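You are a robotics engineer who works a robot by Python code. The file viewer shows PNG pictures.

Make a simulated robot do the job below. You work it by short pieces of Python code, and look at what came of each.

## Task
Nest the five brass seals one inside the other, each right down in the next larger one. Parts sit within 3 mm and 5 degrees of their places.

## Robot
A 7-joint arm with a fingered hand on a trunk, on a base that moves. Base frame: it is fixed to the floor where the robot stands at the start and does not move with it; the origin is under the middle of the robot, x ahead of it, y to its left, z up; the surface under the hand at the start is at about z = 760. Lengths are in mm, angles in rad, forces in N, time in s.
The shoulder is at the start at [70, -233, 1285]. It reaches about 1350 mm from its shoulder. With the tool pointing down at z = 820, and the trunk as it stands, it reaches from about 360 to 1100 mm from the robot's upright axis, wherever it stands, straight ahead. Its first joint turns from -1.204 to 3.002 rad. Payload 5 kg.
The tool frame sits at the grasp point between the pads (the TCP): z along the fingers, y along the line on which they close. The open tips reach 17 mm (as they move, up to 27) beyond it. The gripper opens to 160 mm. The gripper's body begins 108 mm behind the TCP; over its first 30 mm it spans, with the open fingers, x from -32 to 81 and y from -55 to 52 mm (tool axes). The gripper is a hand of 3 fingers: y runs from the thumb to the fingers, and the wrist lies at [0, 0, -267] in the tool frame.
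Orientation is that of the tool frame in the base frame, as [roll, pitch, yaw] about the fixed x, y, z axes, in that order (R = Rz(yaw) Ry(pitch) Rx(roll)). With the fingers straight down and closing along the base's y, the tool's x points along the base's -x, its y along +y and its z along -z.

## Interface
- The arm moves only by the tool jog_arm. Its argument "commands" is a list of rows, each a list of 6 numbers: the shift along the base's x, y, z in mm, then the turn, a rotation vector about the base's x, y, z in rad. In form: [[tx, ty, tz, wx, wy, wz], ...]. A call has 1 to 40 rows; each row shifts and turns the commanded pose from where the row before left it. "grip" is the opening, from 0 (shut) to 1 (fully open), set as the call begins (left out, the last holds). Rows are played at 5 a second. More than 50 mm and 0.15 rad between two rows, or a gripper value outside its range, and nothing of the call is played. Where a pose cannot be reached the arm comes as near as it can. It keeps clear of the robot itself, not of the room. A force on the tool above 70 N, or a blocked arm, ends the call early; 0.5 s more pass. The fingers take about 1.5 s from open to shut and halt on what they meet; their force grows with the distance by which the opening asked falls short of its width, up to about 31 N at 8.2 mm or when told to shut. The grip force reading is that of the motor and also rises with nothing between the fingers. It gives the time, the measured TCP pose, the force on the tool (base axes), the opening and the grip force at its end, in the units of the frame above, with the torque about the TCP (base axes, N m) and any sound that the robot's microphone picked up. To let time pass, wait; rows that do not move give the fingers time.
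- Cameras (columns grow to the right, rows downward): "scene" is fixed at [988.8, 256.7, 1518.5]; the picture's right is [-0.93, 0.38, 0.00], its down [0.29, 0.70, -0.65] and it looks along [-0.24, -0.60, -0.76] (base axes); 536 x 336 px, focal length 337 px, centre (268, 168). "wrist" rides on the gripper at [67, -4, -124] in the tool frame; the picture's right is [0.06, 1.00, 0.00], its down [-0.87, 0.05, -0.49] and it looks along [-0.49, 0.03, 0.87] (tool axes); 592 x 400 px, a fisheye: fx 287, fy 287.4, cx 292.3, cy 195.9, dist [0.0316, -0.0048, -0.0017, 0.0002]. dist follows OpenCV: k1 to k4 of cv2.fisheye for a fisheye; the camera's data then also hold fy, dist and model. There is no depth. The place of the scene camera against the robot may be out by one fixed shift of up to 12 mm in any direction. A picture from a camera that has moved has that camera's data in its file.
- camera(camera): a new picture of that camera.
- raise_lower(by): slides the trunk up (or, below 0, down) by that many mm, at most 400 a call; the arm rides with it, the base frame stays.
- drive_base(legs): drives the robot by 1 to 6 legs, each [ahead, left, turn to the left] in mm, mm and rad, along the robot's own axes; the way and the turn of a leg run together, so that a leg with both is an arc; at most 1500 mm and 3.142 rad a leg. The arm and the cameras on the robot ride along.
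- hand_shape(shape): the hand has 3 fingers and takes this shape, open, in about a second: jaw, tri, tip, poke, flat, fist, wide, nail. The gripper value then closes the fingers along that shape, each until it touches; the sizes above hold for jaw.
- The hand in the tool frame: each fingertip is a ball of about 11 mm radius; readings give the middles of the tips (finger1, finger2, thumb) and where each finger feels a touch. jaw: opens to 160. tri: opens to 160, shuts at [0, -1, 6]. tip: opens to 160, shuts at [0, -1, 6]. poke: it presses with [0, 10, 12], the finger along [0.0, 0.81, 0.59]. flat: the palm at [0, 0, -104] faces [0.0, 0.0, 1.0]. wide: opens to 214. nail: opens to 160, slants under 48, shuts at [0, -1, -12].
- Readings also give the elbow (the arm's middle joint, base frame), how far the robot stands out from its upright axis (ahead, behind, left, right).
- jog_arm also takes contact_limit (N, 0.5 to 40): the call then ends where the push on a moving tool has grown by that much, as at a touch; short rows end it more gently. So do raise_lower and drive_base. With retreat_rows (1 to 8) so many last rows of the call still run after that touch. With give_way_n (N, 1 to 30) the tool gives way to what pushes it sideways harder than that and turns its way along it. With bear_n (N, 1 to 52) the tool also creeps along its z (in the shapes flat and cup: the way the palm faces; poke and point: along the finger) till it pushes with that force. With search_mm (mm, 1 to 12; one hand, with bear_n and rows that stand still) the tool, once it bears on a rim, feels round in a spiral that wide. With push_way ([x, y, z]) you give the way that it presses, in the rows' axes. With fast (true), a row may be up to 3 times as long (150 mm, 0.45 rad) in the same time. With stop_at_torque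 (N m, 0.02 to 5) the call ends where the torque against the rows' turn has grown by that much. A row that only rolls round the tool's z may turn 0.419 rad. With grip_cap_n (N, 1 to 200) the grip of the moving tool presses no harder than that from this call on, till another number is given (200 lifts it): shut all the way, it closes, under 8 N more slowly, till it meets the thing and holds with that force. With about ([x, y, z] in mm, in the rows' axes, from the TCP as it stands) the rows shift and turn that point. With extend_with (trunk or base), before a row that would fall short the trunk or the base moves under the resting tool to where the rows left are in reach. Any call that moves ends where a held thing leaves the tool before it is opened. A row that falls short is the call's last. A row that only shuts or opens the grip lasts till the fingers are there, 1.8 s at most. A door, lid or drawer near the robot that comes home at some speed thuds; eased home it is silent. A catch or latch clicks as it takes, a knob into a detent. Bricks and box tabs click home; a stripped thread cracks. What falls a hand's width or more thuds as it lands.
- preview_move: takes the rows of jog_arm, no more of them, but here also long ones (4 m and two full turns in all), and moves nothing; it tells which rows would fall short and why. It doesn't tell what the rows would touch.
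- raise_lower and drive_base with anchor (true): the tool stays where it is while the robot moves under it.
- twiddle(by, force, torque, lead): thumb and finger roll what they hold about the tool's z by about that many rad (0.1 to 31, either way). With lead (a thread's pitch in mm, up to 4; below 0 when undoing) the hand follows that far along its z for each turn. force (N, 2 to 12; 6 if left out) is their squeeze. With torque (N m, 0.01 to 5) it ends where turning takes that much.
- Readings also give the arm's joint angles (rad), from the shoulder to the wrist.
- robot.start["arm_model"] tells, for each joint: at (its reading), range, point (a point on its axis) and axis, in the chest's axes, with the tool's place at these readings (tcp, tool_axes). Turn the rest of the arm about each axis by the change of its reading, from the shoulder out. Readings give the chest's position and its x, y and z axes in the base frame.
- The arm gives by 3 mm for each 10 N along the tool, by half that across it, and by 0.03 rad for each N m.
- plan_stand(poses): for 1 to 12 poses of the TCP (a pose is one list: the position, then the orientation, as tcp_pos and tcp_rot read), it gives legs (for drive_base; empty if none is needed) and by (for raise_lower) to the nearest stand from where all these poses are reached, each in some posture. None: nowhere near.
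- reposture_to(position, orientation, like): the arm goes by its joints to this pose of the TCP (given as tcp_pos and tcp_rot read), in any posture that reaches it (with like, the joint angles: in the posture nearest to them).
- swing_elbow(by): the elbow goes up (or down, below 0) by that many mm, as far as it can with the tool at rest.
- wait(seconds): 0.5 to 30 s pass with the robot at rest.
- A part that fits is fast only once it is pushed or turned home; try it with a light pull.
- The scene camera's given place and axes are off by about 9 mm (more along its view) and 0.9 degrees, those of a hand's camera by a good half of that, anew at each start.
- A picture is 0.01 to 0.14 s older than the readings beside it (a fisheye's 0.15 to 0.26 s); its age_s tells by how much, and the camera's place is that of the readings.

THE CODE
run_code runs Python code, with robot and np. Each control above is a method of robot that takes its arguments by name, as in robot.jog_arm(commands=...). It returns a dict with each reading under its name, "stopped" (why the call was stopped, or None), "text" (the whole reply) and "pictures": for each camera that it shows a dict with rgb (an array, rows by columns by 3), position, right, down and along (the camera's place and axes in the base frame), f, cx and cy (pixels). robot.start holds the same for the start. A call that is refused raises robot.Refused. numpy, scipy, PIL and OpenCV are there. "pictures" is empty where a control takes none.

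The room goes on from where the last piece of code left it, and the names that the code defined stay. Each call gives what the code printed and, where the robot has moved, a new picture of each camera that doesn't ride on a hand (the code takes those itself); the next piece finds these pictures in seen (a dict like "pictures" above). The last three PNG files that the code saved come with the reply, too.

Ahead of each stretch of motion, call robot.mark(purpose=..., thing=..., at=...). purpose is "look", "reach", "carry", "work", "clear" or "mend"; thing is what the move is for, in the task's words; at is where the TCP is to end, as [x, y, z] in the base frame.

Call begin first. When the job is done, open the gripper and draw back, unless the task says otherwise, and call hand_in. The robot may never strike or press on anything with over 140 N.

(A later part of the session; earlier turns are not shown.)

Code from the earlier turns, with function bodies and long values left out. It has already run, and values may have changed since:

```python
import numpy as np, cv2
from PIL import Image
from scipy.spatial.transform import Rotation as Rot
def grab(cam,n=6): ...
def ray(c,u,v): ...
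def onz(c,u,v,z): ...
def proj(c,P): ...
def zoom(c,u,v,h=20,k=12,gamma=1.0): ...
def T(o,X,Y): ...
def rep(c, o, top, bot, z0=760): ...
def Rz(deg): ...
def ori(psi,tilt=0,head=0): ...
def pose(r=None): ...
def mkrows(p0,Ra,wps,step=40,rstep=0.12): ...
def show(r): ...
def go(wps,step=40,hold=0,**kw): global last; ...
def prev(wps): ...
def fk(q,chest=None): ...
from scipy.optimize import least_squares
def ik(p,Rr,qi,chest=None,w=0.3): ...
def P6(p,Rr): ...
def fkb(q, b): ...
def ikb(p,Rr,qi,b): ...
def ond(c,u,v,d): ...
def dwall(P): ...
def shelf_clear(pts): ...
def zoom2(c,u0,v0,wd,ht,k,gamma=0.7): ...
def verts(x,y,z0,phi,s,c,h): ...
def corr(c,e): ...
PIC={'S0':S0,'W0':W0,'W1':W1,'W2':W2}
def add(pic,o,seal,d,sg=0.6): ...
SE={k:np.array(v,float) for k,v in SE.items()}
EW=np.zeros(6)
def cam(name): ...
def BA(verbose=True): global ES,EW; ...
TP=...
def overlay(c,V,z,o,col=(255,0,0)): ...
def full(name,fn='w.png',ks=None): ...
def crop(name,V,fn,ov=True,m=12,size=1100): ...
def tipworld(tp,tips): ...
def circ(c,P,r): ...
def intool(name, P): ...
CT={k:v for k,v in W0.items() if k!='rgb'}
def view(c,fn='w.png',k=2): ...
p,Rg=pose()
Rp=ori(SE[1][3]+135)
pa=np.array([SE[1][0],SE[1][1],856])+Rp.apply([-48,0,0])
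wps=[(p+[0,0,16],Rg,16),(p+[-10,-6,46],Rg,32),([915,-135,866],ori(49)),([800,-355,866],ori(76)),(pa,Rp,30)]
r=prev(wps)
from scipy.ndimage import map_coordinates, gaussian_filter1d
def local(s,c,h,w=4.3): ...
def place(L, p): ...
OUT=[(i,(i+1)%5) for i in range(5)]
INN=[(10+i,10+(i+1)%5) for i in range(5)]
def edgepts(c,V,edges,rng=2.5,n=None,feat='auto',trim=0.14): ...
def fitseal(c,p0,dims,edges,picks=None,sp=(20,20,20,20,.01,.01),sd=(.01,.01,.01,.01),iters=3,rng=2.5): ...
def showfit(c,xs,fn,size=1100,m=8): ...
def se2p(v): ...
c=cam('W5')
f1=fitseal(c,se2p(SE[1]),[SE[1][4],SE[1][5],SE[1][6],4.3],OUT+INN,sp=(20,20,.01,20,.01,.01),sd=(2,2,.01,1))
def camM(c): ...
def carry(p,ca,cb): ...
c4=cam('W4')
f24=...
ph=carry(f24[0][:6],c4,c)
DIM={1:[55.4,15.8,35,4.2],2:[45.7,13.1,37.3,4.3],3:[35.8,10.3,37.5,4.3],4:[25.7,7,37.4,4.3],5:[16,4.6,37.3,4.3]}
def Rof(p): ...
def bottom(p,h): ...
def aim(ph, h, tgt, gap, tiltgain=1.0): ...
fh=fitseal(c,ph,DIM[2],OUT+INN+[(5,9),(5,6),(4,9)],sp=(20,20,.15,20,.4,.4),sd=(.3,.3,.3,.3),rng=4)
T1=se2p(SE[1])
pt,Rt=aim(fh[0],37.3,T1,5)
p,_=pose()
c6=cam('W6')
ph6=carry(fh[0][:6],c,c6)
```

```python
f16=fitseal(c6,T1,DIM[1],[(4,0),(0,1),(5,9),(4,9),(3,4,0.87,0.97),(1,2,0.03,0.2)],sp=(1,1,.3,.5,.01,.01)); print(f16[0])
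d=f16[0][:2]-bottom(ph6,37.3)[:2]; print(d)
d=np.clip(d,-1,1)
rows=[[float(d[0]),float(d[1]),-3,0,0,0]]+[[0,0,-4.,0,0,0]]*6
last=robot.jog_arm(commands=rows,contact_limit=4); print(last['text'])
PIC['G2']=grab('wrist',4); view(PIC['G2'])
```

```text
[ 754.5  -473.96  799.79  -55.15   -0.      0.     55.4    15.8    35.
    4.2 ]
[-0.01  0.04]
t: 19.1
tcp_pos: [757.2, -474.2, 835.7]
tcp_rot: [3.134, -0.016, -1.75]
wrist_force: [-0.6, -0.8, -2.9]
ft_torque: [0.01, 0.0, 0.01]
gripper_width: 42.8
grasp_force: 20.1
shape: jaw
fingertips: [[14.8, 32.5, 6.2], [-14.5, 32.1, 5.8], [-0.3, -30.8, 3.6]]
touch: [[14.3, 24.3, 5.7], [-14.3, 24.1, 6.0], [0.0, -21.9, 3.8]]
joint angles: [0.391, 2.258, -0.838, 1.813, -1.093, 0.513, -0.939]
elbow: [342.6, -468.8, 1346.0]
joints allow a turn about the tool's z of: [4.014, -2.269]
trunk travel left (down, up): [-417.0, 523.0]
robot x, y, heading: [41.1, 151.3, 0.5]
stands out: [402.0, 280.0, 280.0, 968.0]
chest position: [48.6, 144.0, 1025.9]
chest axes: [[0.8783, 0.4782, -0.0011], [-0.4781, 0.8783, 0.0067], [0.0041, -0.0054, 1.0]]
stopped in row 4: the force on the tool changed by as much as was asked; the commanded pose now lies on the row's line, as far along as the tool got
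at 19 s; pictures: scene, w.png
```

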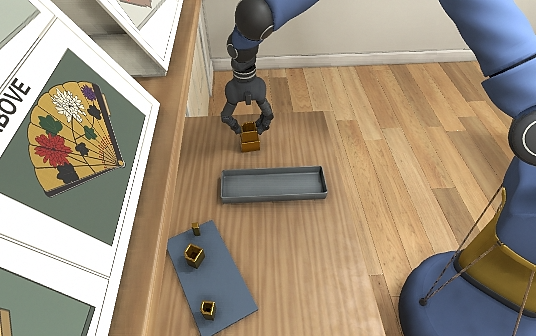

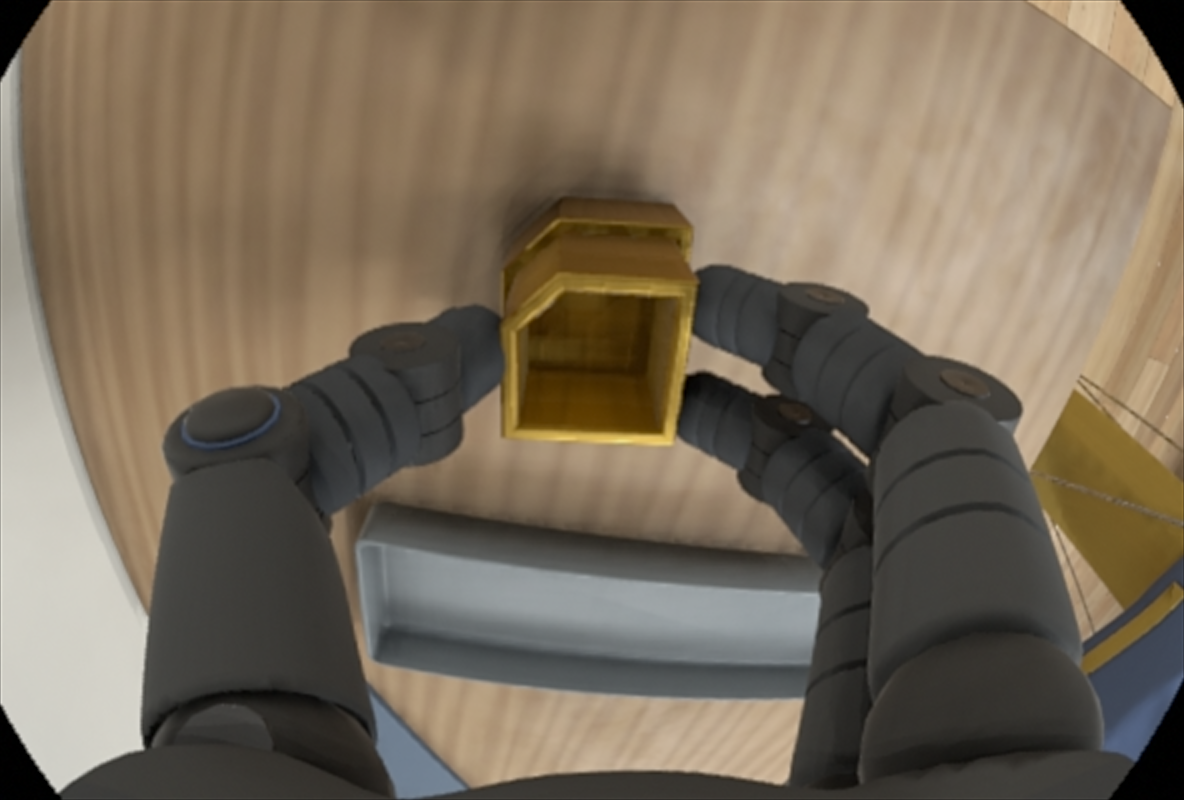

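```python
c7=cam('G2'); ph7=carry(ph6,c6,c7)
fh7=fitseal(c7,ph7,DIM[2],OUT+INN,sp=(2,2,.15,2,.1,.1),sd=(.3,.3,.01,.3)); print(ph7,fh7[0],bottom(fh7[0],37.3))
f17=fitseal(c7,f16[0][:6],DIM[1],[(4,0),(0,1),(10,14),(5,9),(4,9),(3,4,0.87,0.97),(1,2,0.03,0.2)],sp=(2,2,.3,1,.01,.01)); print(f17[0])
z,o=zoom2(c7,240,90,120,80,12,0.6); Image.fromarray(z).save('t2.png')
showfit(c7,[fh7,f17],'t1.png')
```

```text
[ 756.31 -473.44  836.2   -55.14   -0.19    0.05] [ 756.14 -473.47  836.22  -55.49   -0.2     0.05   46.16   13.02   37.3
    3.96] [ 756.1  -473.61  798.92]
[ 755.48 -473.14  799.64  -54.81   -0.      0.     55.4    15.8    35.
    4.2 ]
t1.png (242, 91, 7)
at 19 s; pictures: t2.png, t1.png
```

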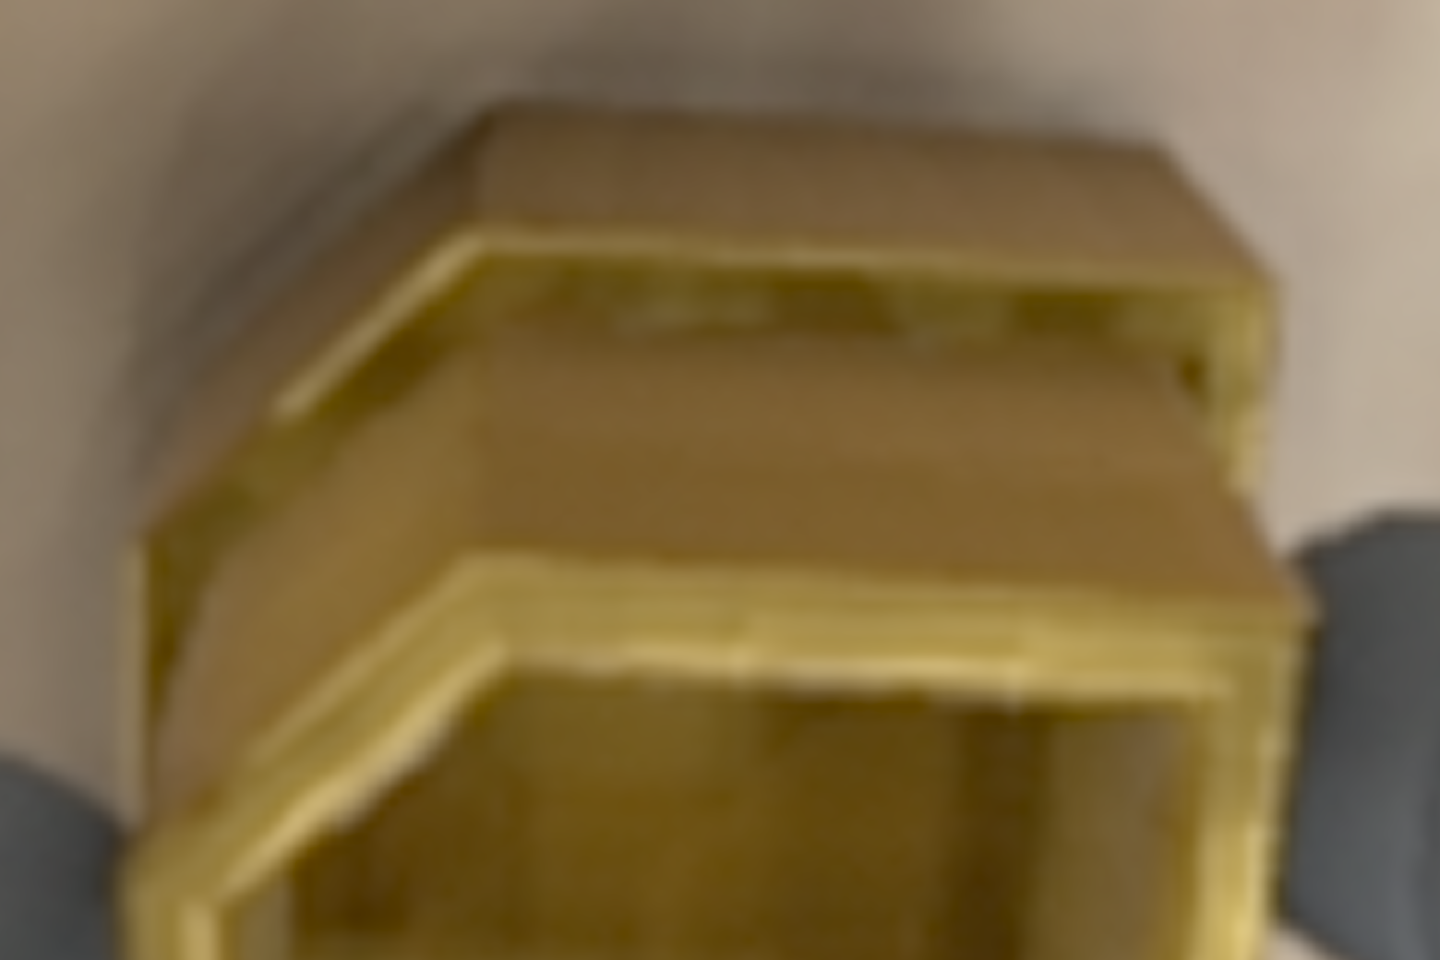

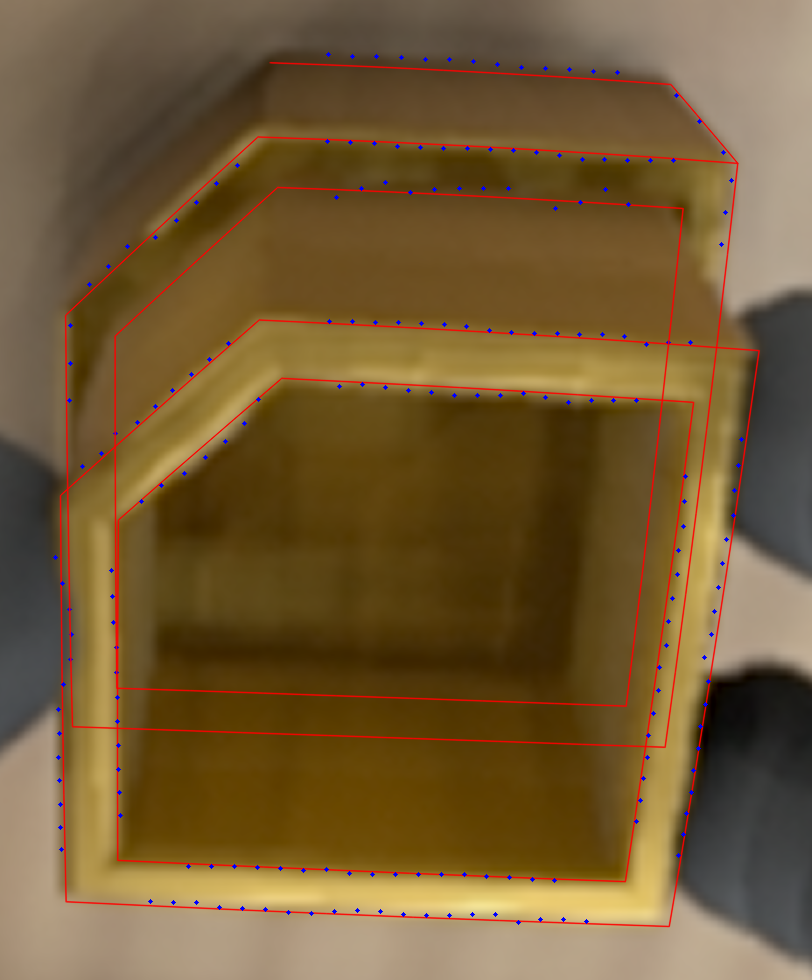

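```python
rows=[[-0.8,0.5,0.3,0,0,0],[0,0,-2,0,0,0]]+[[0,0,-3.6,0,0,0]]*5
last=robot.jog_arm(commands=rows,contact_limit=6); print(last['text'])
PIC['G3']=grab('wrist',4)
z,o=zoom2(PIC['G3'],200,80,200,160,6,0.6); Image.fromarray(z).save('t2.png')
```

```text
t: 21.0
tcp_pos: [756.3, -474.2, 815.6]
tcp_rot: [3.134, -0.016, -1.75]
wrist_force: [0.3, 0.8, -3.5]
ft_torque: [0.0, -0.01, 0.0]
gripper_width: 42.8
grasp_force: 20.1
shape: jaw
fingertips: [[14.8, 32.5, 6.2], [-14.5, 32.1, 5.8], [-0.3, -30.8, 3.6]]
touch: [[15.0, 23.9, 6.4], [-15.3, 24.0, 5.0], [0.4, -22.1, 4.8]]
joint angles: [0.396, 2.239, -0.859, 1.824, -1.075, 0.485, -0.927]
elbow: [345.1, -475.5, 1335.4]
joints allow a turn about the tool's z of: [4.014, -2.269]
trunk travel left (down, up): [-417.0, 523.0]
robot x, y, heading: [41.1, 151.3, 0.5]
stands out: [402.0, 280.0, 280.0, 967.0]
chest position: [48.7, 143.9, 1026.0]
chest axes: [[0.8783, 0.4782, -0.0011], [-0.4781, 0.8783, 0.0068], [0.0042, -0.0054, 1.0]]
at 21 s; pictures: scene, t2.png
```

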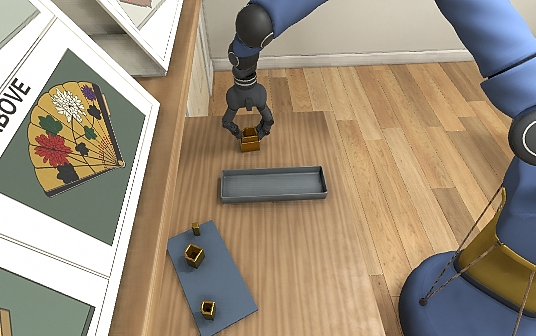

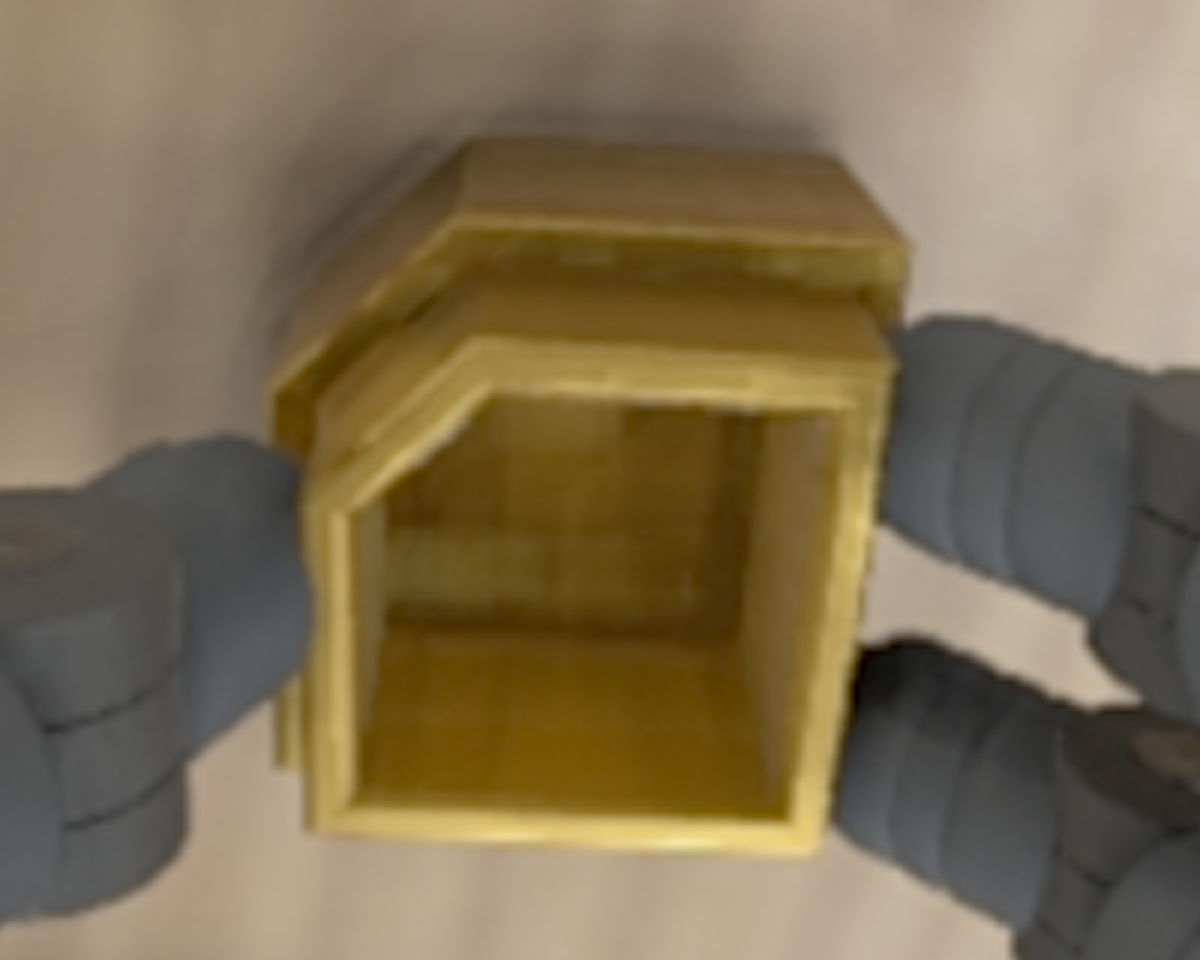

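```python
last=robot.jog_arm(commands=[[0,0,-2.5,0,0,0]]*5,contact_limit=3); print(last['text'])
PIC['G3']=grab('wrist',4)
z,o=zoom2(PIC['G3'],200,80,200,160,6,0.6); Image.fromarray(z).save('t2.png')
```

```text
t: 22.0
tcp_pos: [756.9, -474.7, 815.2]
tcp_rot: [3.133, -0.016, -1.75]
wrist_force: [0.4, -0.8, -1.0]
ft_torque: [0.05, 0.03, -0.02]
gripper_width: 42.8
grasp_force: 19.7
shape: jaw
fingertips: [[14.8, 32.5, 6.2], [-15.4, 31.1, 6.2], [-0.3, -30.8, 3.6]]
touch: [[15.4, 23.9, 6.2], [-15.5, 24.0, 6.6], [-0.2, -21.8, 4.0]]
joint angles: [0.394, 2.238, -0.859, 1.822, -1.075, 0.487, -0.927]
elbow: [346.8, -471.9, 1334.2]
joints allow a turn about the tool's z of: [4.014, -2.269]
trunk travel left (down, up): [-417.0, 523.0]
robot x, y, heading: [41.1, 151.3, 0.5]
stands out: [402.0, 280.0, 280.0, 967.0]
chest position: [48.6, 144.0, 1025.9]
chest axes: [[0.8783, 0.4781, -0.001], [-0.4781, 0.8783, 0.0067], [0.0041, -0.0054, 1.0]]
stopped in row 3: the force on the tool changed by as much as was asked; the commanded pose now lies on the row's line, as far along as the tool got
at 22 s; pictures: scene, t2.png
```

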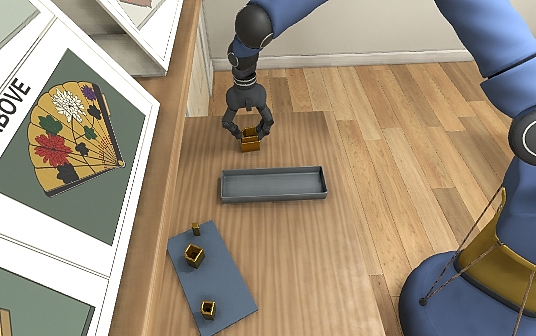

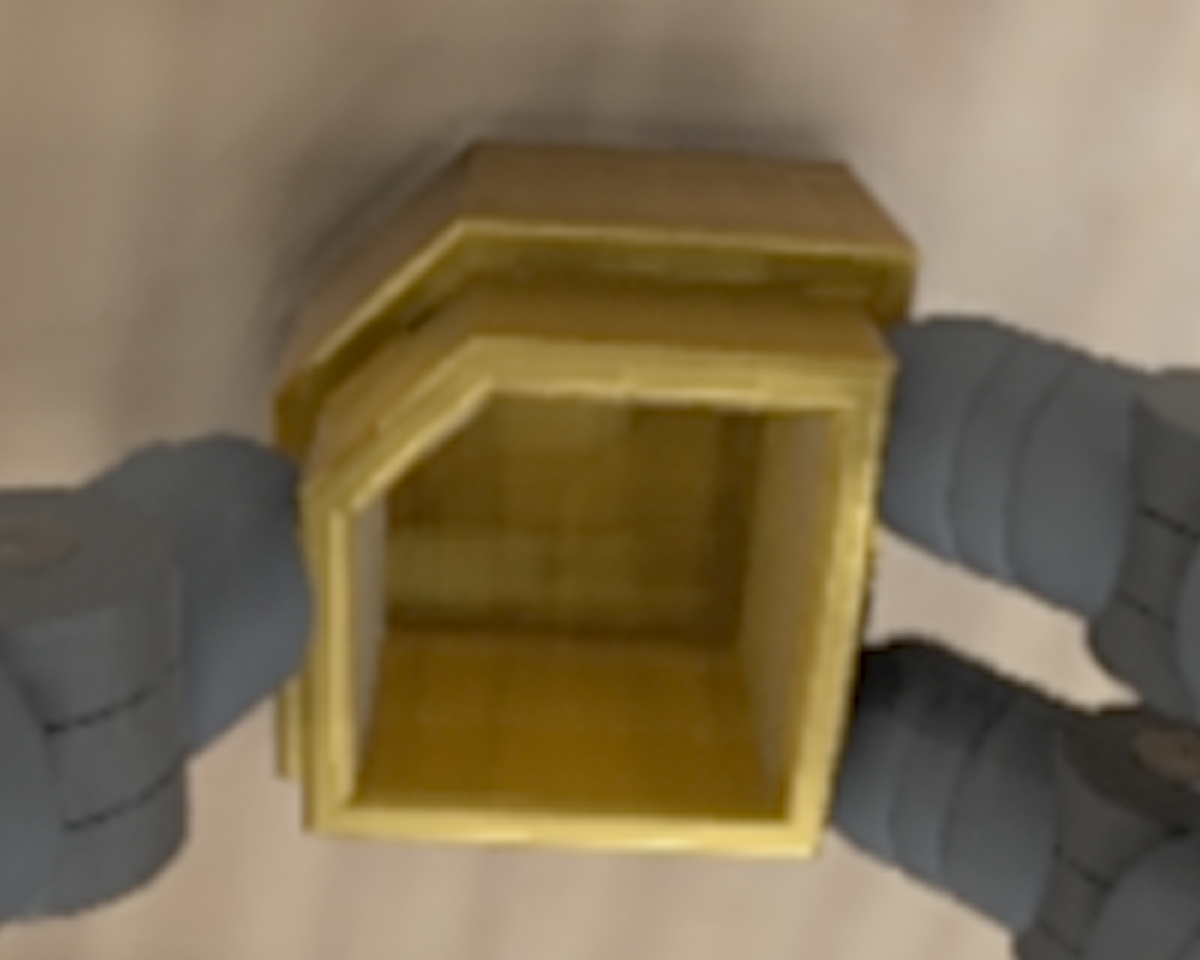

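```python
p,Ra=pose()
robot.mark(purpose='clear',thing='second-largest brass seal',at=(p+[0,0,25]).tolist())
last=robot.jog_arm(commands=[[0,0,0.8,0,0,0],[0]*6,[0]*6,[0,0,8,0,0,0],[0,0,16,0,0,0]],grip=0.37); print(last['text'])
PIC['W8']=grab('wrist',4); TP['W8']=pose()
c8=cam('W8')
f18=fitseal(c8,f17[0][:6],DIM[1],[(4,0),(0,1),(5,9),(4,9),(3,4),(1,2)],sp=(2,2,.3,1,.01,.01)); print(f18[0])
z,o=zoom2(PIC['W8'],220,80,160,140,8,0.6); Image.fromarray(z).save('t2.png')
showfit(c8,[f18],'t1.png')
```

```text
t: 24.5
tcp_pos: [757.5, -476.6, 839.9]
tcp_rot: [3.135, -0.016, -1.752]
wrist_force: [-0.1, -0.3, 0.0]
ft_torque: [-0.01, 0.03, 0.04]
gripper_width: 59.2
grasp_force: 0.1
shape: jaw
fingertips: [[14.9, 41.0, 5.4], [-15.0, 40.4, 6.5], [0.2, -41.0, 4.7]]
joint angles: [0.389, 2.264, -0.836, 1.815, -1.094, 0.518, -0.937]
elbow: [342.2, -467.4, 1346.6]
joints allow a turn about the tool's z of: [4.014, -2.269]
trunk travel left (down, up): [-417.0, 523.0]
robot x, y, heading: [41.1, 151.3, 0.5]
stands out: [405.0, 280.0, 280.0, 967.0]
chest position: [48.6, 144.1, 1026.0]
chest axes: [[0.8783, 0.4782, -0.001], [-0.4781, 0.8783, 0.0066], [0.0041, -0.0053, 1.0]]
[ 756.53 -473.49  799.38  -55.35   -0.      0.     55.4    15.8    35.
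    4.2 ]
t1.png (240, 88, 9)
at 24 s; pictures: scene, t2.png, t1.png
```

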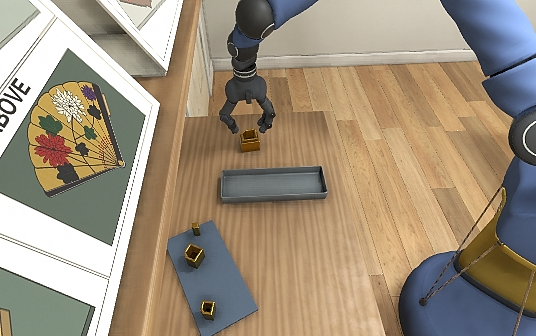

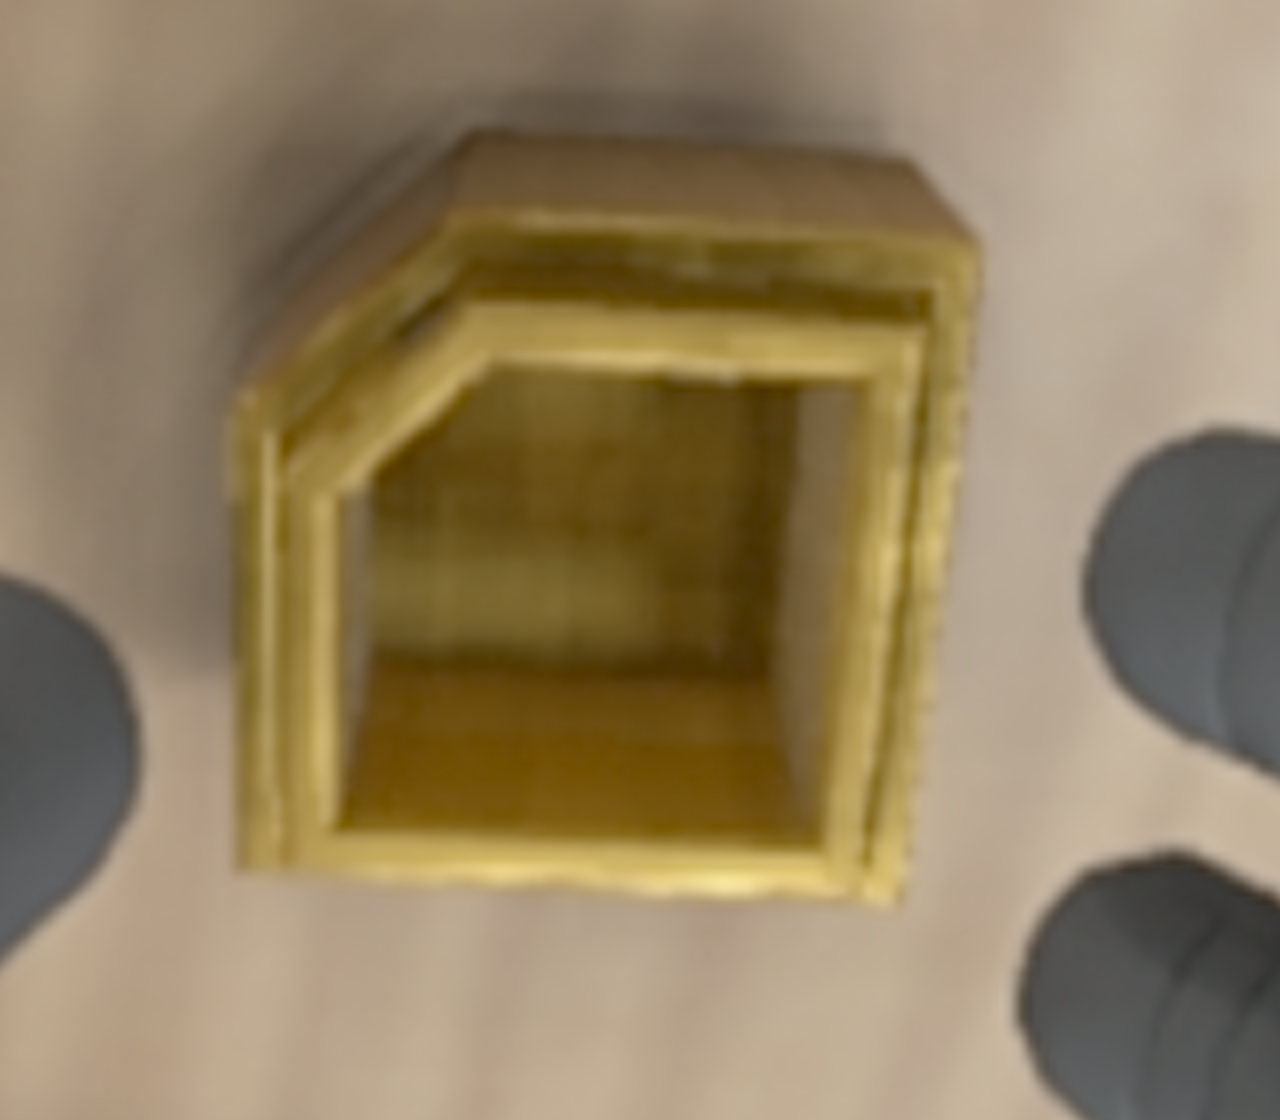

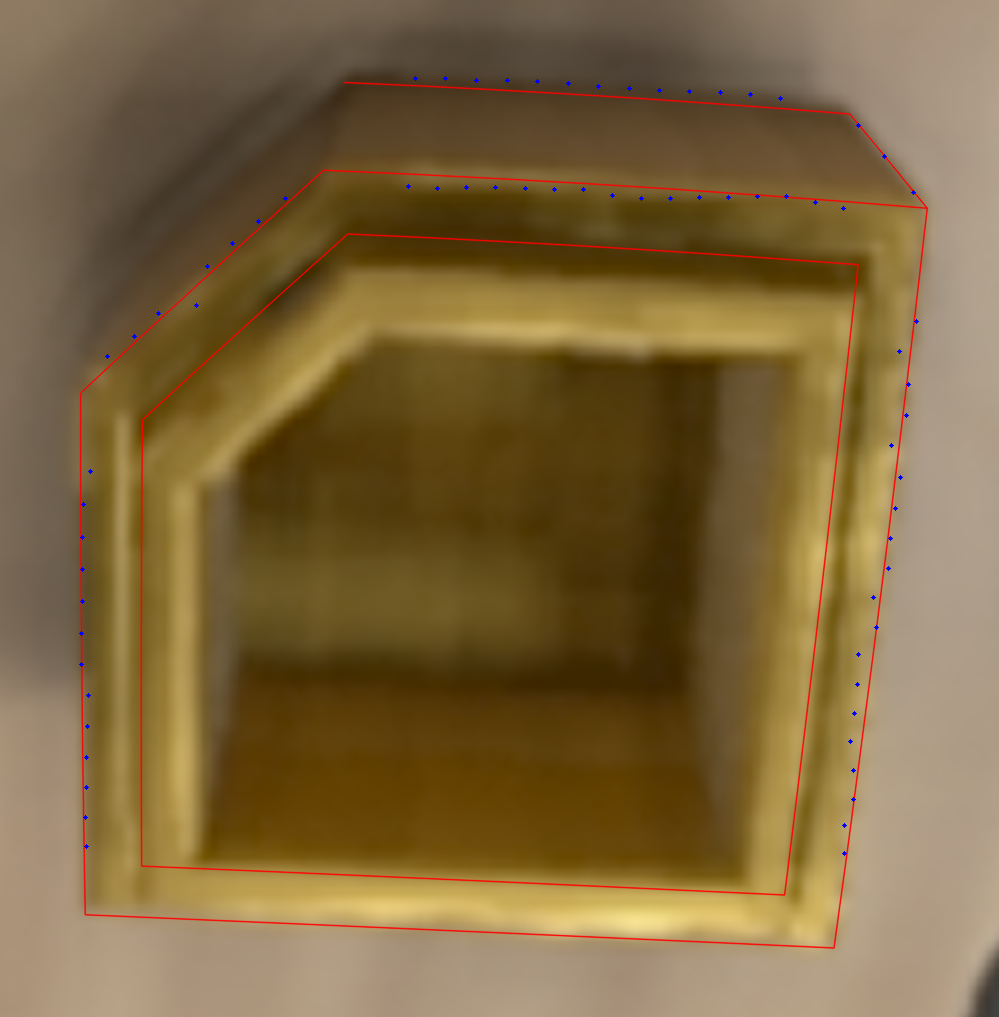

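```python
p0=np.r_[f18[0][:2],806,-55.3,0,0]
f28=fitseal(c8,p0,DIM[2],[(4,0),(0,1),(2,3)]+INN,sp=(1,.7,5,2,.01,.01),rng=3); print(f28[0]); showfit(c8,[f28],'t1.png')
def depth(c,x,i,uv):
    V=place(local(*x[6:]),x[:6]); ds=np.arange(0,45,.1)
    e=[np.linalg.norm(proj(c,V[i]-[0,0,d])[0]-uv) for d in ds]; return ds[np.argmin(e)],min(e)
x1=np.r_[f1[0][:6],DIM[1]]
print(depth(cam('W5'),x1,12,T((235,10,9),245,745)),depth(cam('W5'),x1,13,T((235,10,9),805,770)))
print(depth(cam('W4'),f24[0],12,T((233,101,8),237,668)),depth(cam('W4'),f24[0],13,T((233,101,8),707,690)))
```

```text
[ 756.8  -474.    808.83  -54.7     0.     -0.     45.7    13.1    37.3
    4.3 ]
t1.png (245, 96, 10)
(np.float64(30.8), np.float64(0.5288277945515399)) (np.float64(34.9), np.float64(0.052004319579702536))
(np.float64(31.1), np.float64(0.3913846872175246)) (np.float64(31.3), np.float64(0.09338352283133387))
at 24 s; pictures: t1.png
```

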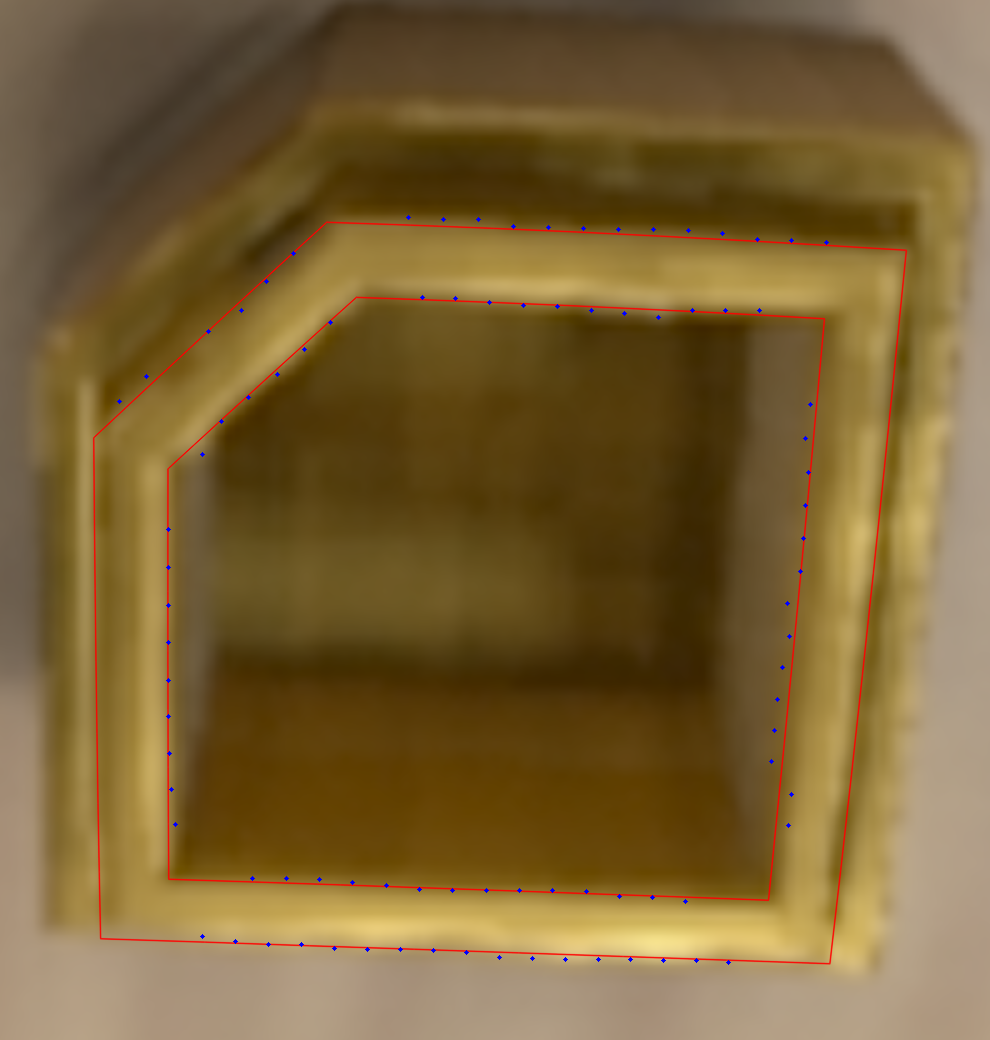

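```python
def armclear():
    q=np.array(last['joint angles']); p,M,pts=fk(q); print('shelf clearance of link axes',round(shelf_clear(pts)),pts[3].round(),pts[4].round())
x,y,z0,phi,sd_,ch,h=SE[3]
Rg=ori(phi+45)
hov=np.array([x-12,y-2,843])
wps=[([790,-425,853],ori(75)),([955,-190,850],ori(49)),(hov,Rg,30)]
r=prev(wps+[([x,y,807],Rg)])
if 'every row' in r['text']:
    robot.mark(purpose='reach',thing='middle brass seal',at=[float(x),float(y),807.])
    go(wps,step=45,grip=0.35,hold=1); armclear()
    PIC['W9']=grab('wrist',4); TP['W9']=pose()
    c9=cam('W9')
    f39=fitseal(c9,se2p(SE[3]),DIM[3],OUT+INN+[(8,9)],sp=(20,20,.01,20,.01,.01),sd=(1,1,1,.5),rng=4); print(f39[0]); showfit(c9,[f39],'t1.png')
    full('W9',ks=[3,4,5])
```

```text
every row is in reach
fingertips at the last pose, as now bent (base frame): [[969.0, -129.0, 800.0], [991.0, -108.0, 800.0], [1036.0, -177.0, 801.0]]
t: 28.0
tcp_pos: [995.6, -150.3, 844.5]
tcp_rot: [-3.138, 0.0, -2.372]
wrist_force: [0.3, 0.2, -0.1]
ft_torque: [0.04, 0.01, 0.02]
gripper_width: 56.3
grasp_force: 0.0
shape: jaw
fingertips: [[14.8, 38.4, 6.1], [-14.2, 37.9, 7.2], [0.2, -39.4, 4.4]]
joint angles: [-0.476, 2.234, 0.155, 1.571, -1.147, 0.569, 0.07]
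elbow: [599.7, -315.8, 1321.5]
joints allow a turn about the tool's z of: [2.967, -3.316]
trunk travel left (down, up): [-417.0, 523.0]
robot x, y, heading: [41.1, 151.3, 0.5]
stands out: [745.0, 280.0, 280.0, 806.0]
chest position: [49.9, 146.2, 1026.6]
chest axes: [[0.8783, 0.4782, -0.0034], [-0.4782, 0.8783, 0.0059], [0.0058, -0.0035, 1.0]]
shelf clearance of link axes 89 [ 597. -314. 1321.] [ 949. -110. 1195.]
[1007.94 -149.56  807.21   -0.64    0.      0.     35.96   10.81   36.42
    4.46]
t1.png (240, 112, 12)
at 28 s; pictures: scene, t1.png, w.png
```

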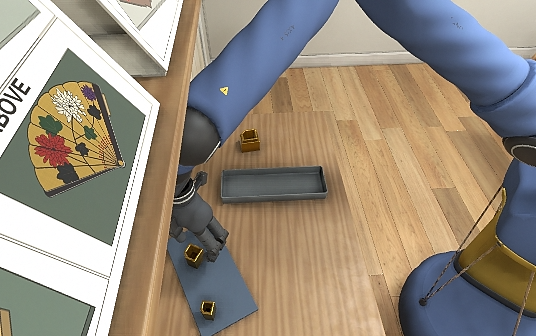

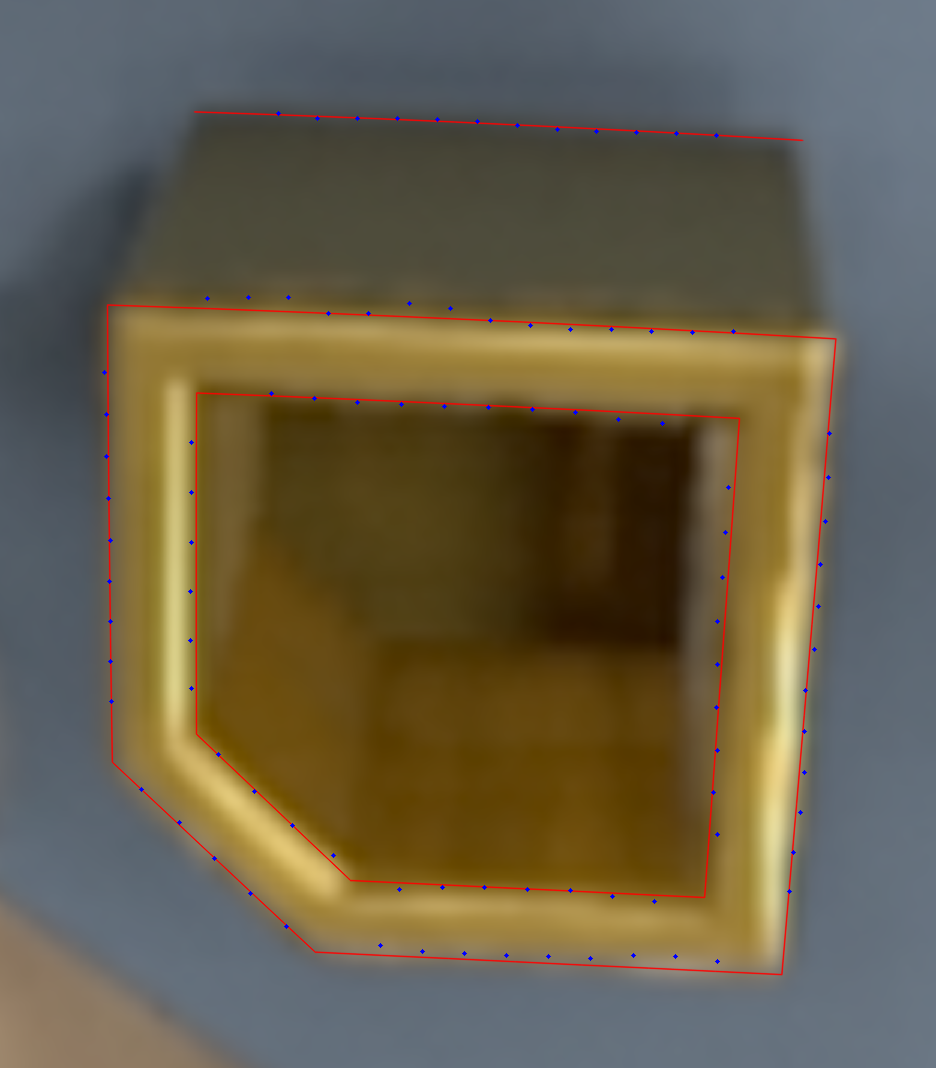

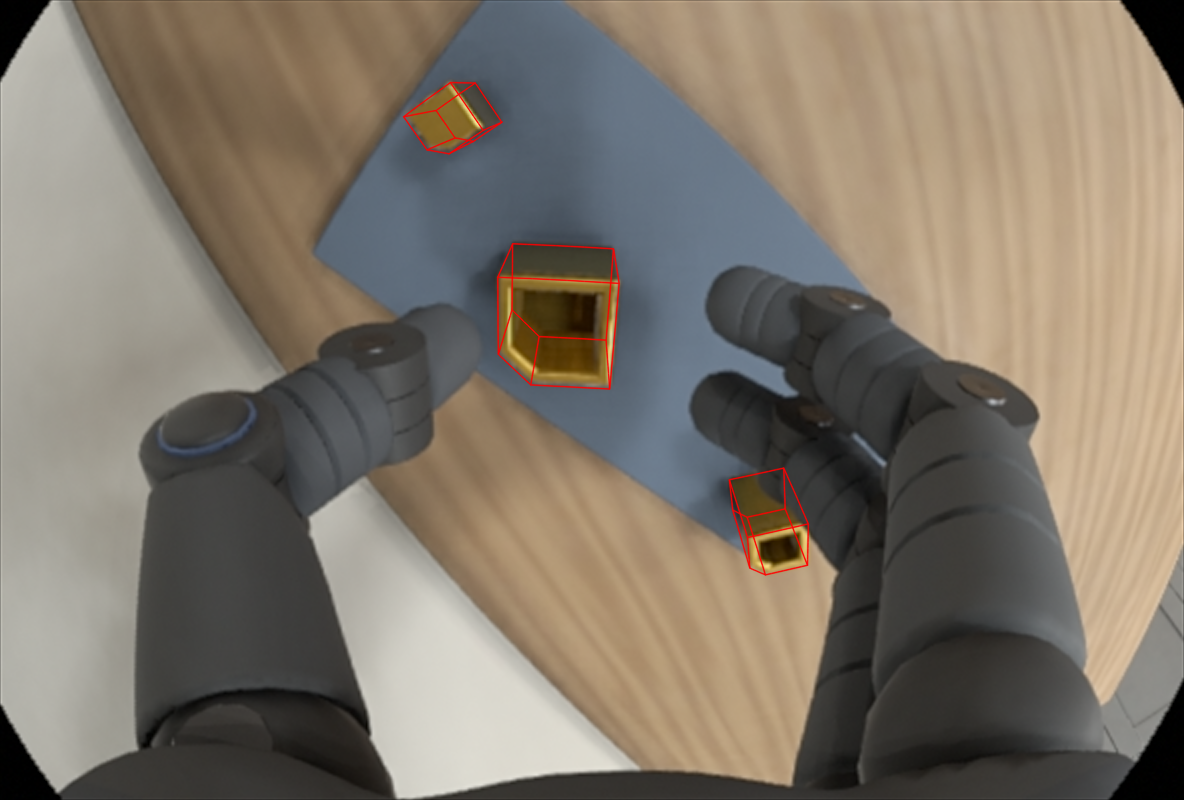

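```python
def toolcam(c):
    c0=corr(CT,EW); Rr=Rot.from_matrix(camM(c)@camM(c0).T)
    return c['position']-Rr.apply(c0['position']),Rr
def grasp_target(c,ps,psi_off,rel=(0,2.0,-0.5)):
    pc,Rc=toolcam(c); Rd=ori(ps[3]+psi_off); pd=ps[:3]-Rd.apply(rel)
    p,Ra=pose(); return p+(pd-pc),(Rd*Rc.inv())*Ra
def rel_in_tool(c,ps):
    pc,Rc=toolcam(c); return Rc.inv().apply(ps[:3]-pc)
print(rel_in_tool(c4,f24[0]),rel_in_tool(c,fh[0]))
pg,Rg=grasp_target(c9,f39[0],45); print(pg,Rg.as_euler('xyz'))
go([(pg+[-2,0,20],Rg,26),(pg,Rg,11)],grip=0.32,hold=1)
PIC['W10']=grab('wrist',4); c10=cam('W10')
f310=fitseal(c10,f39[0][:6],f39[0][6:],OUT+INN+[(8,9)],sp=(20,20,.7,20,.01,.01),rng=4); print(f310[0],rel_in_tool(c10,f310[0])); showfit(c10,[f310],'t1.png')
view(PIC['W10'])
```

```text
[-0.52  0.06 -0.39] [-0.94  1.88 -0.41]
[1009.62 -151.93  808.03] [-3.14 -0.   -2.37]
t: 29.9
tcp_pos: [1008.9, -151.5, 806.6]
tcp_rot: [-3.138, 0.0, -2.37]
wrist_force: [-0.2, 0.1, -0.1]
ft_torque: [0.0, 0.01, -0.01]
gripper_width: 50.5
grasp_force: 0.1
shape: jaw
fingertips: [[15.0, 36.0, 7.6], [-14.9, 36.5, 7.3], [0.2, -37.2, 5.3]]
joint angles: [-0.546, 2.225, 0.169, 1.543, -1.1, 0.548, 0.077]
elbow: [616.1, -310.4, 1304.0]
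joints allow a turn about the tool's z of: [2.967, -3.316]
trunk travel left (down, up): [-417.0, 523.0]
robot x, y, heading: [41.1, 151.3, 0.5]
stands out: [757.0, 280.0, 280.0, 811.0]
chest position: [50.1, 146.2, 1026.6]
chest axes: [[0.8783, 0.4782, -0.0035], [-0.4781, 0.8783, 0.0059], [0.0059, -0.0035, 1.0]]
[1009.15 -148.98  807.32   -0.49   -0.      0.     35.96   10.81   36.42
    4.46] [-0.91  2.3  -0.69]
t1.png (253, 116, 10)
at 30 s; pictures: scene, t1.png, w.png
```

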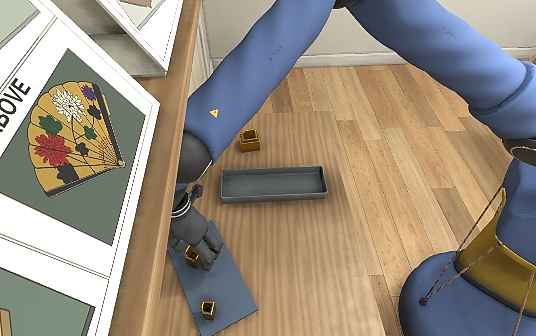

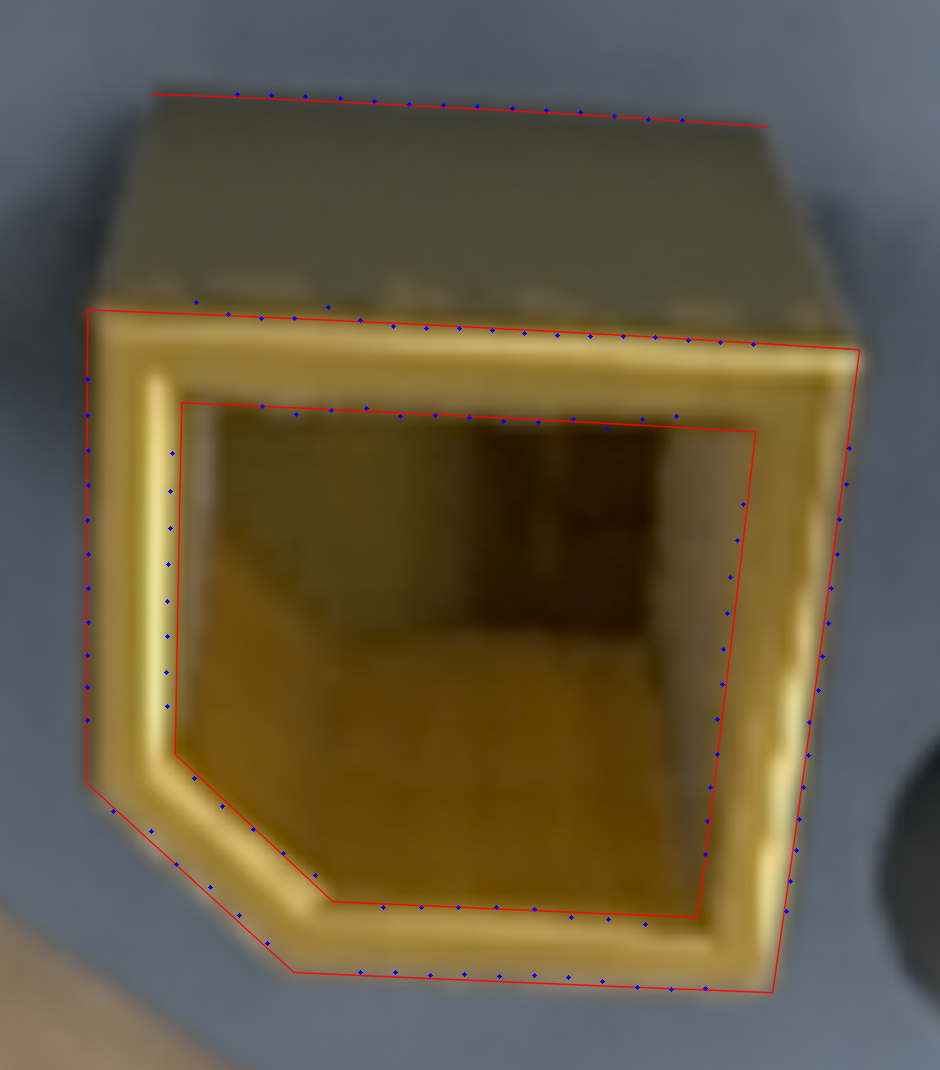

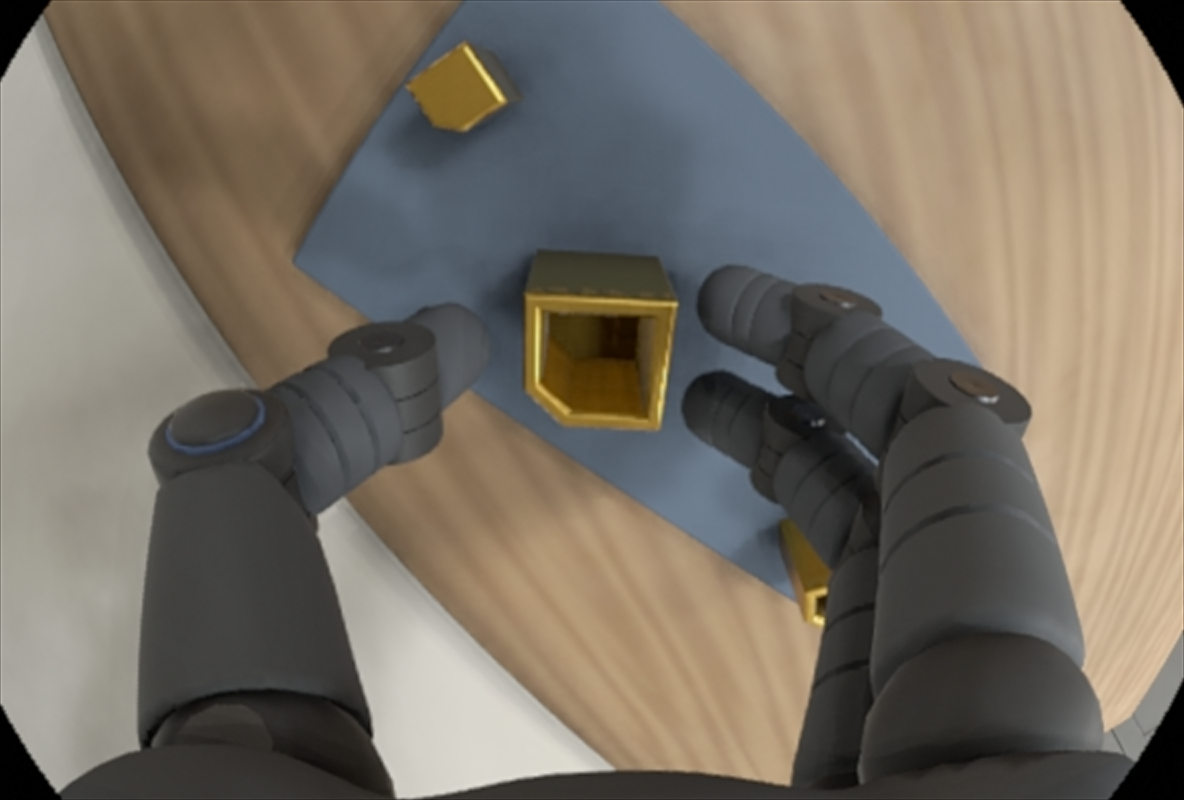

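```python
last=robot.jog_arm(commands=[[0]*6],grip=0.13,grip_cap_n=18); print(last['text'])
PIC['G4']=grab('wrist',4); cg=cam('G4')
fg=fitseal(cg,f310[0][:6],f39[0][6:],OUT+INN+[(8,9)],sp=(20,20,.2,20,.5,.5),rng=4); print(fg[0],rel_in_tool(cg,fg[0]))
ok=len(last.get('touch',[]))==3 and all(t is not None for t in last['touch']) and 30<last['gripper_width']<37
print(ok)
if ok:
    p,Rg=pose()
    T2=np.array([756.3,-473.8,807,-55,0,0.])
    Rp=ori(T2[3]+45)
    pa=np.array([T2[0],T2[1],860])+Rp.apply([-44,0,0]); print(pa)
    wps=[(p+[-1,0,12],Rg,12),(p+[-26,4,42],Rg,40),([925,-205,862],ori(34)),([825,-430,864],ori(-4)),(pa,Rp,30)]
    r=prev(wps)
    if 'every row' in r['text']:
        robot.mark(purpose='carry',thing='middle brass seal',at=[756.,-474.,822.])
        go(wps,step=45,hold=1)
        PIC['W11']=grab('wrist',4); view(PIC['W11'])
```

```text
t: 31.2
tcp_pos: [1008.7, -151.5, 806.0]
tcp_rot: [-3.138, 0.0, -2.372]
wrist_force: [-0.4, -0.4, 0.1]
mean force: [-0.15, 0.03, -0.08]
ft_torque: [0.0, -0.01, -0.01]
gripper_width: 33.8
grasp_force: 17.8
shape: jaw
fingertips: [[15.1, 26.6, 5.2], [-14.7, 25.6, 5.9], [0.6, -26.1, 4.2]]
touch: [[14.6, 19.1, 5.7], [-15.3, 17.2, 6.1], [-0.3, -17.6, 4.4]]
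joint angles: [-0.546, 2.224, 0.169, 1.545, -1.1, 0.548, 0.079]
elbow: [616.1, -310.4, 1304.0]
joints allow a turn about the tool's z of: [2.967, -3.316]
trunk travel left (down, up): [-417.0, 523.0]
robot x, y, heading: [41.1, 151.3, 0.5]
stands out: [757.0, 280.0, 280.0, 806.0]
chest position: [50.3, 146.1, 1026.5]
chest axes: [[0.8783, 0.4782, -0.0037], [-0.4781, 0.8783, 0.0061], [0.0061, -0.0036, 1.0]]
[1008.82 -149.38  807.33   -0.48   -0.07    0.19   35.96   10.81   36.42
    4.46] [ 0.15  1.42 -1.88]
True
[ 799.63 -481.44  860.  ]
every row is in reach
fingertips at the last pose, as now bent (base frame): [[791.0, -451.0, 854.0], [820.0, -458.0, 854.0], [796.0, -506.0, 856.0]]
t: 34.5
tcp_pos: [800.6, -479.4, 861.6]
tcp_rot: [3.14, -0.001, 2.971]
wrist_force: [0.1, -0.2, -1.9]
ft_torque: [-0.05, -0.01, 0.0]
gripper_width: 33.2
grasp_force: 18.3
shape: jaw
fingertips: [[15.1, 26.6, 5.2], [-14.7, 25.6, 5.9], [0.6, -26.1, 4.2]]
touch: [[15.1, 18.6, 5.0], [-14.6, 18.2, 5.5], [0.1, -17.1, 4.2]]
joint angles: [0.353, 2.206, -0.735, 1.691, -1.189, 0.546, 0.557]
elbow: [371.0, -470.5, 1329.7]
joints allow a turn about the tool's z of: [2.443, -4.014]
trunk travel left (down, up): [-417.0, 523.0]
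robot x, y, heading: [41.1, 151.3, 0.5]
stands out: [431.0, 280.0, 280.0, 986.0]
chest position: [48.8, 144.0, 1025.7]
chest axes: [[0.8783, 0.4781, -0.0014], [-0.478, 0.8783, 0.0068], [0.0045, -0.0053, 1.0]]
at 34 s; pictures: scene, w.png
```

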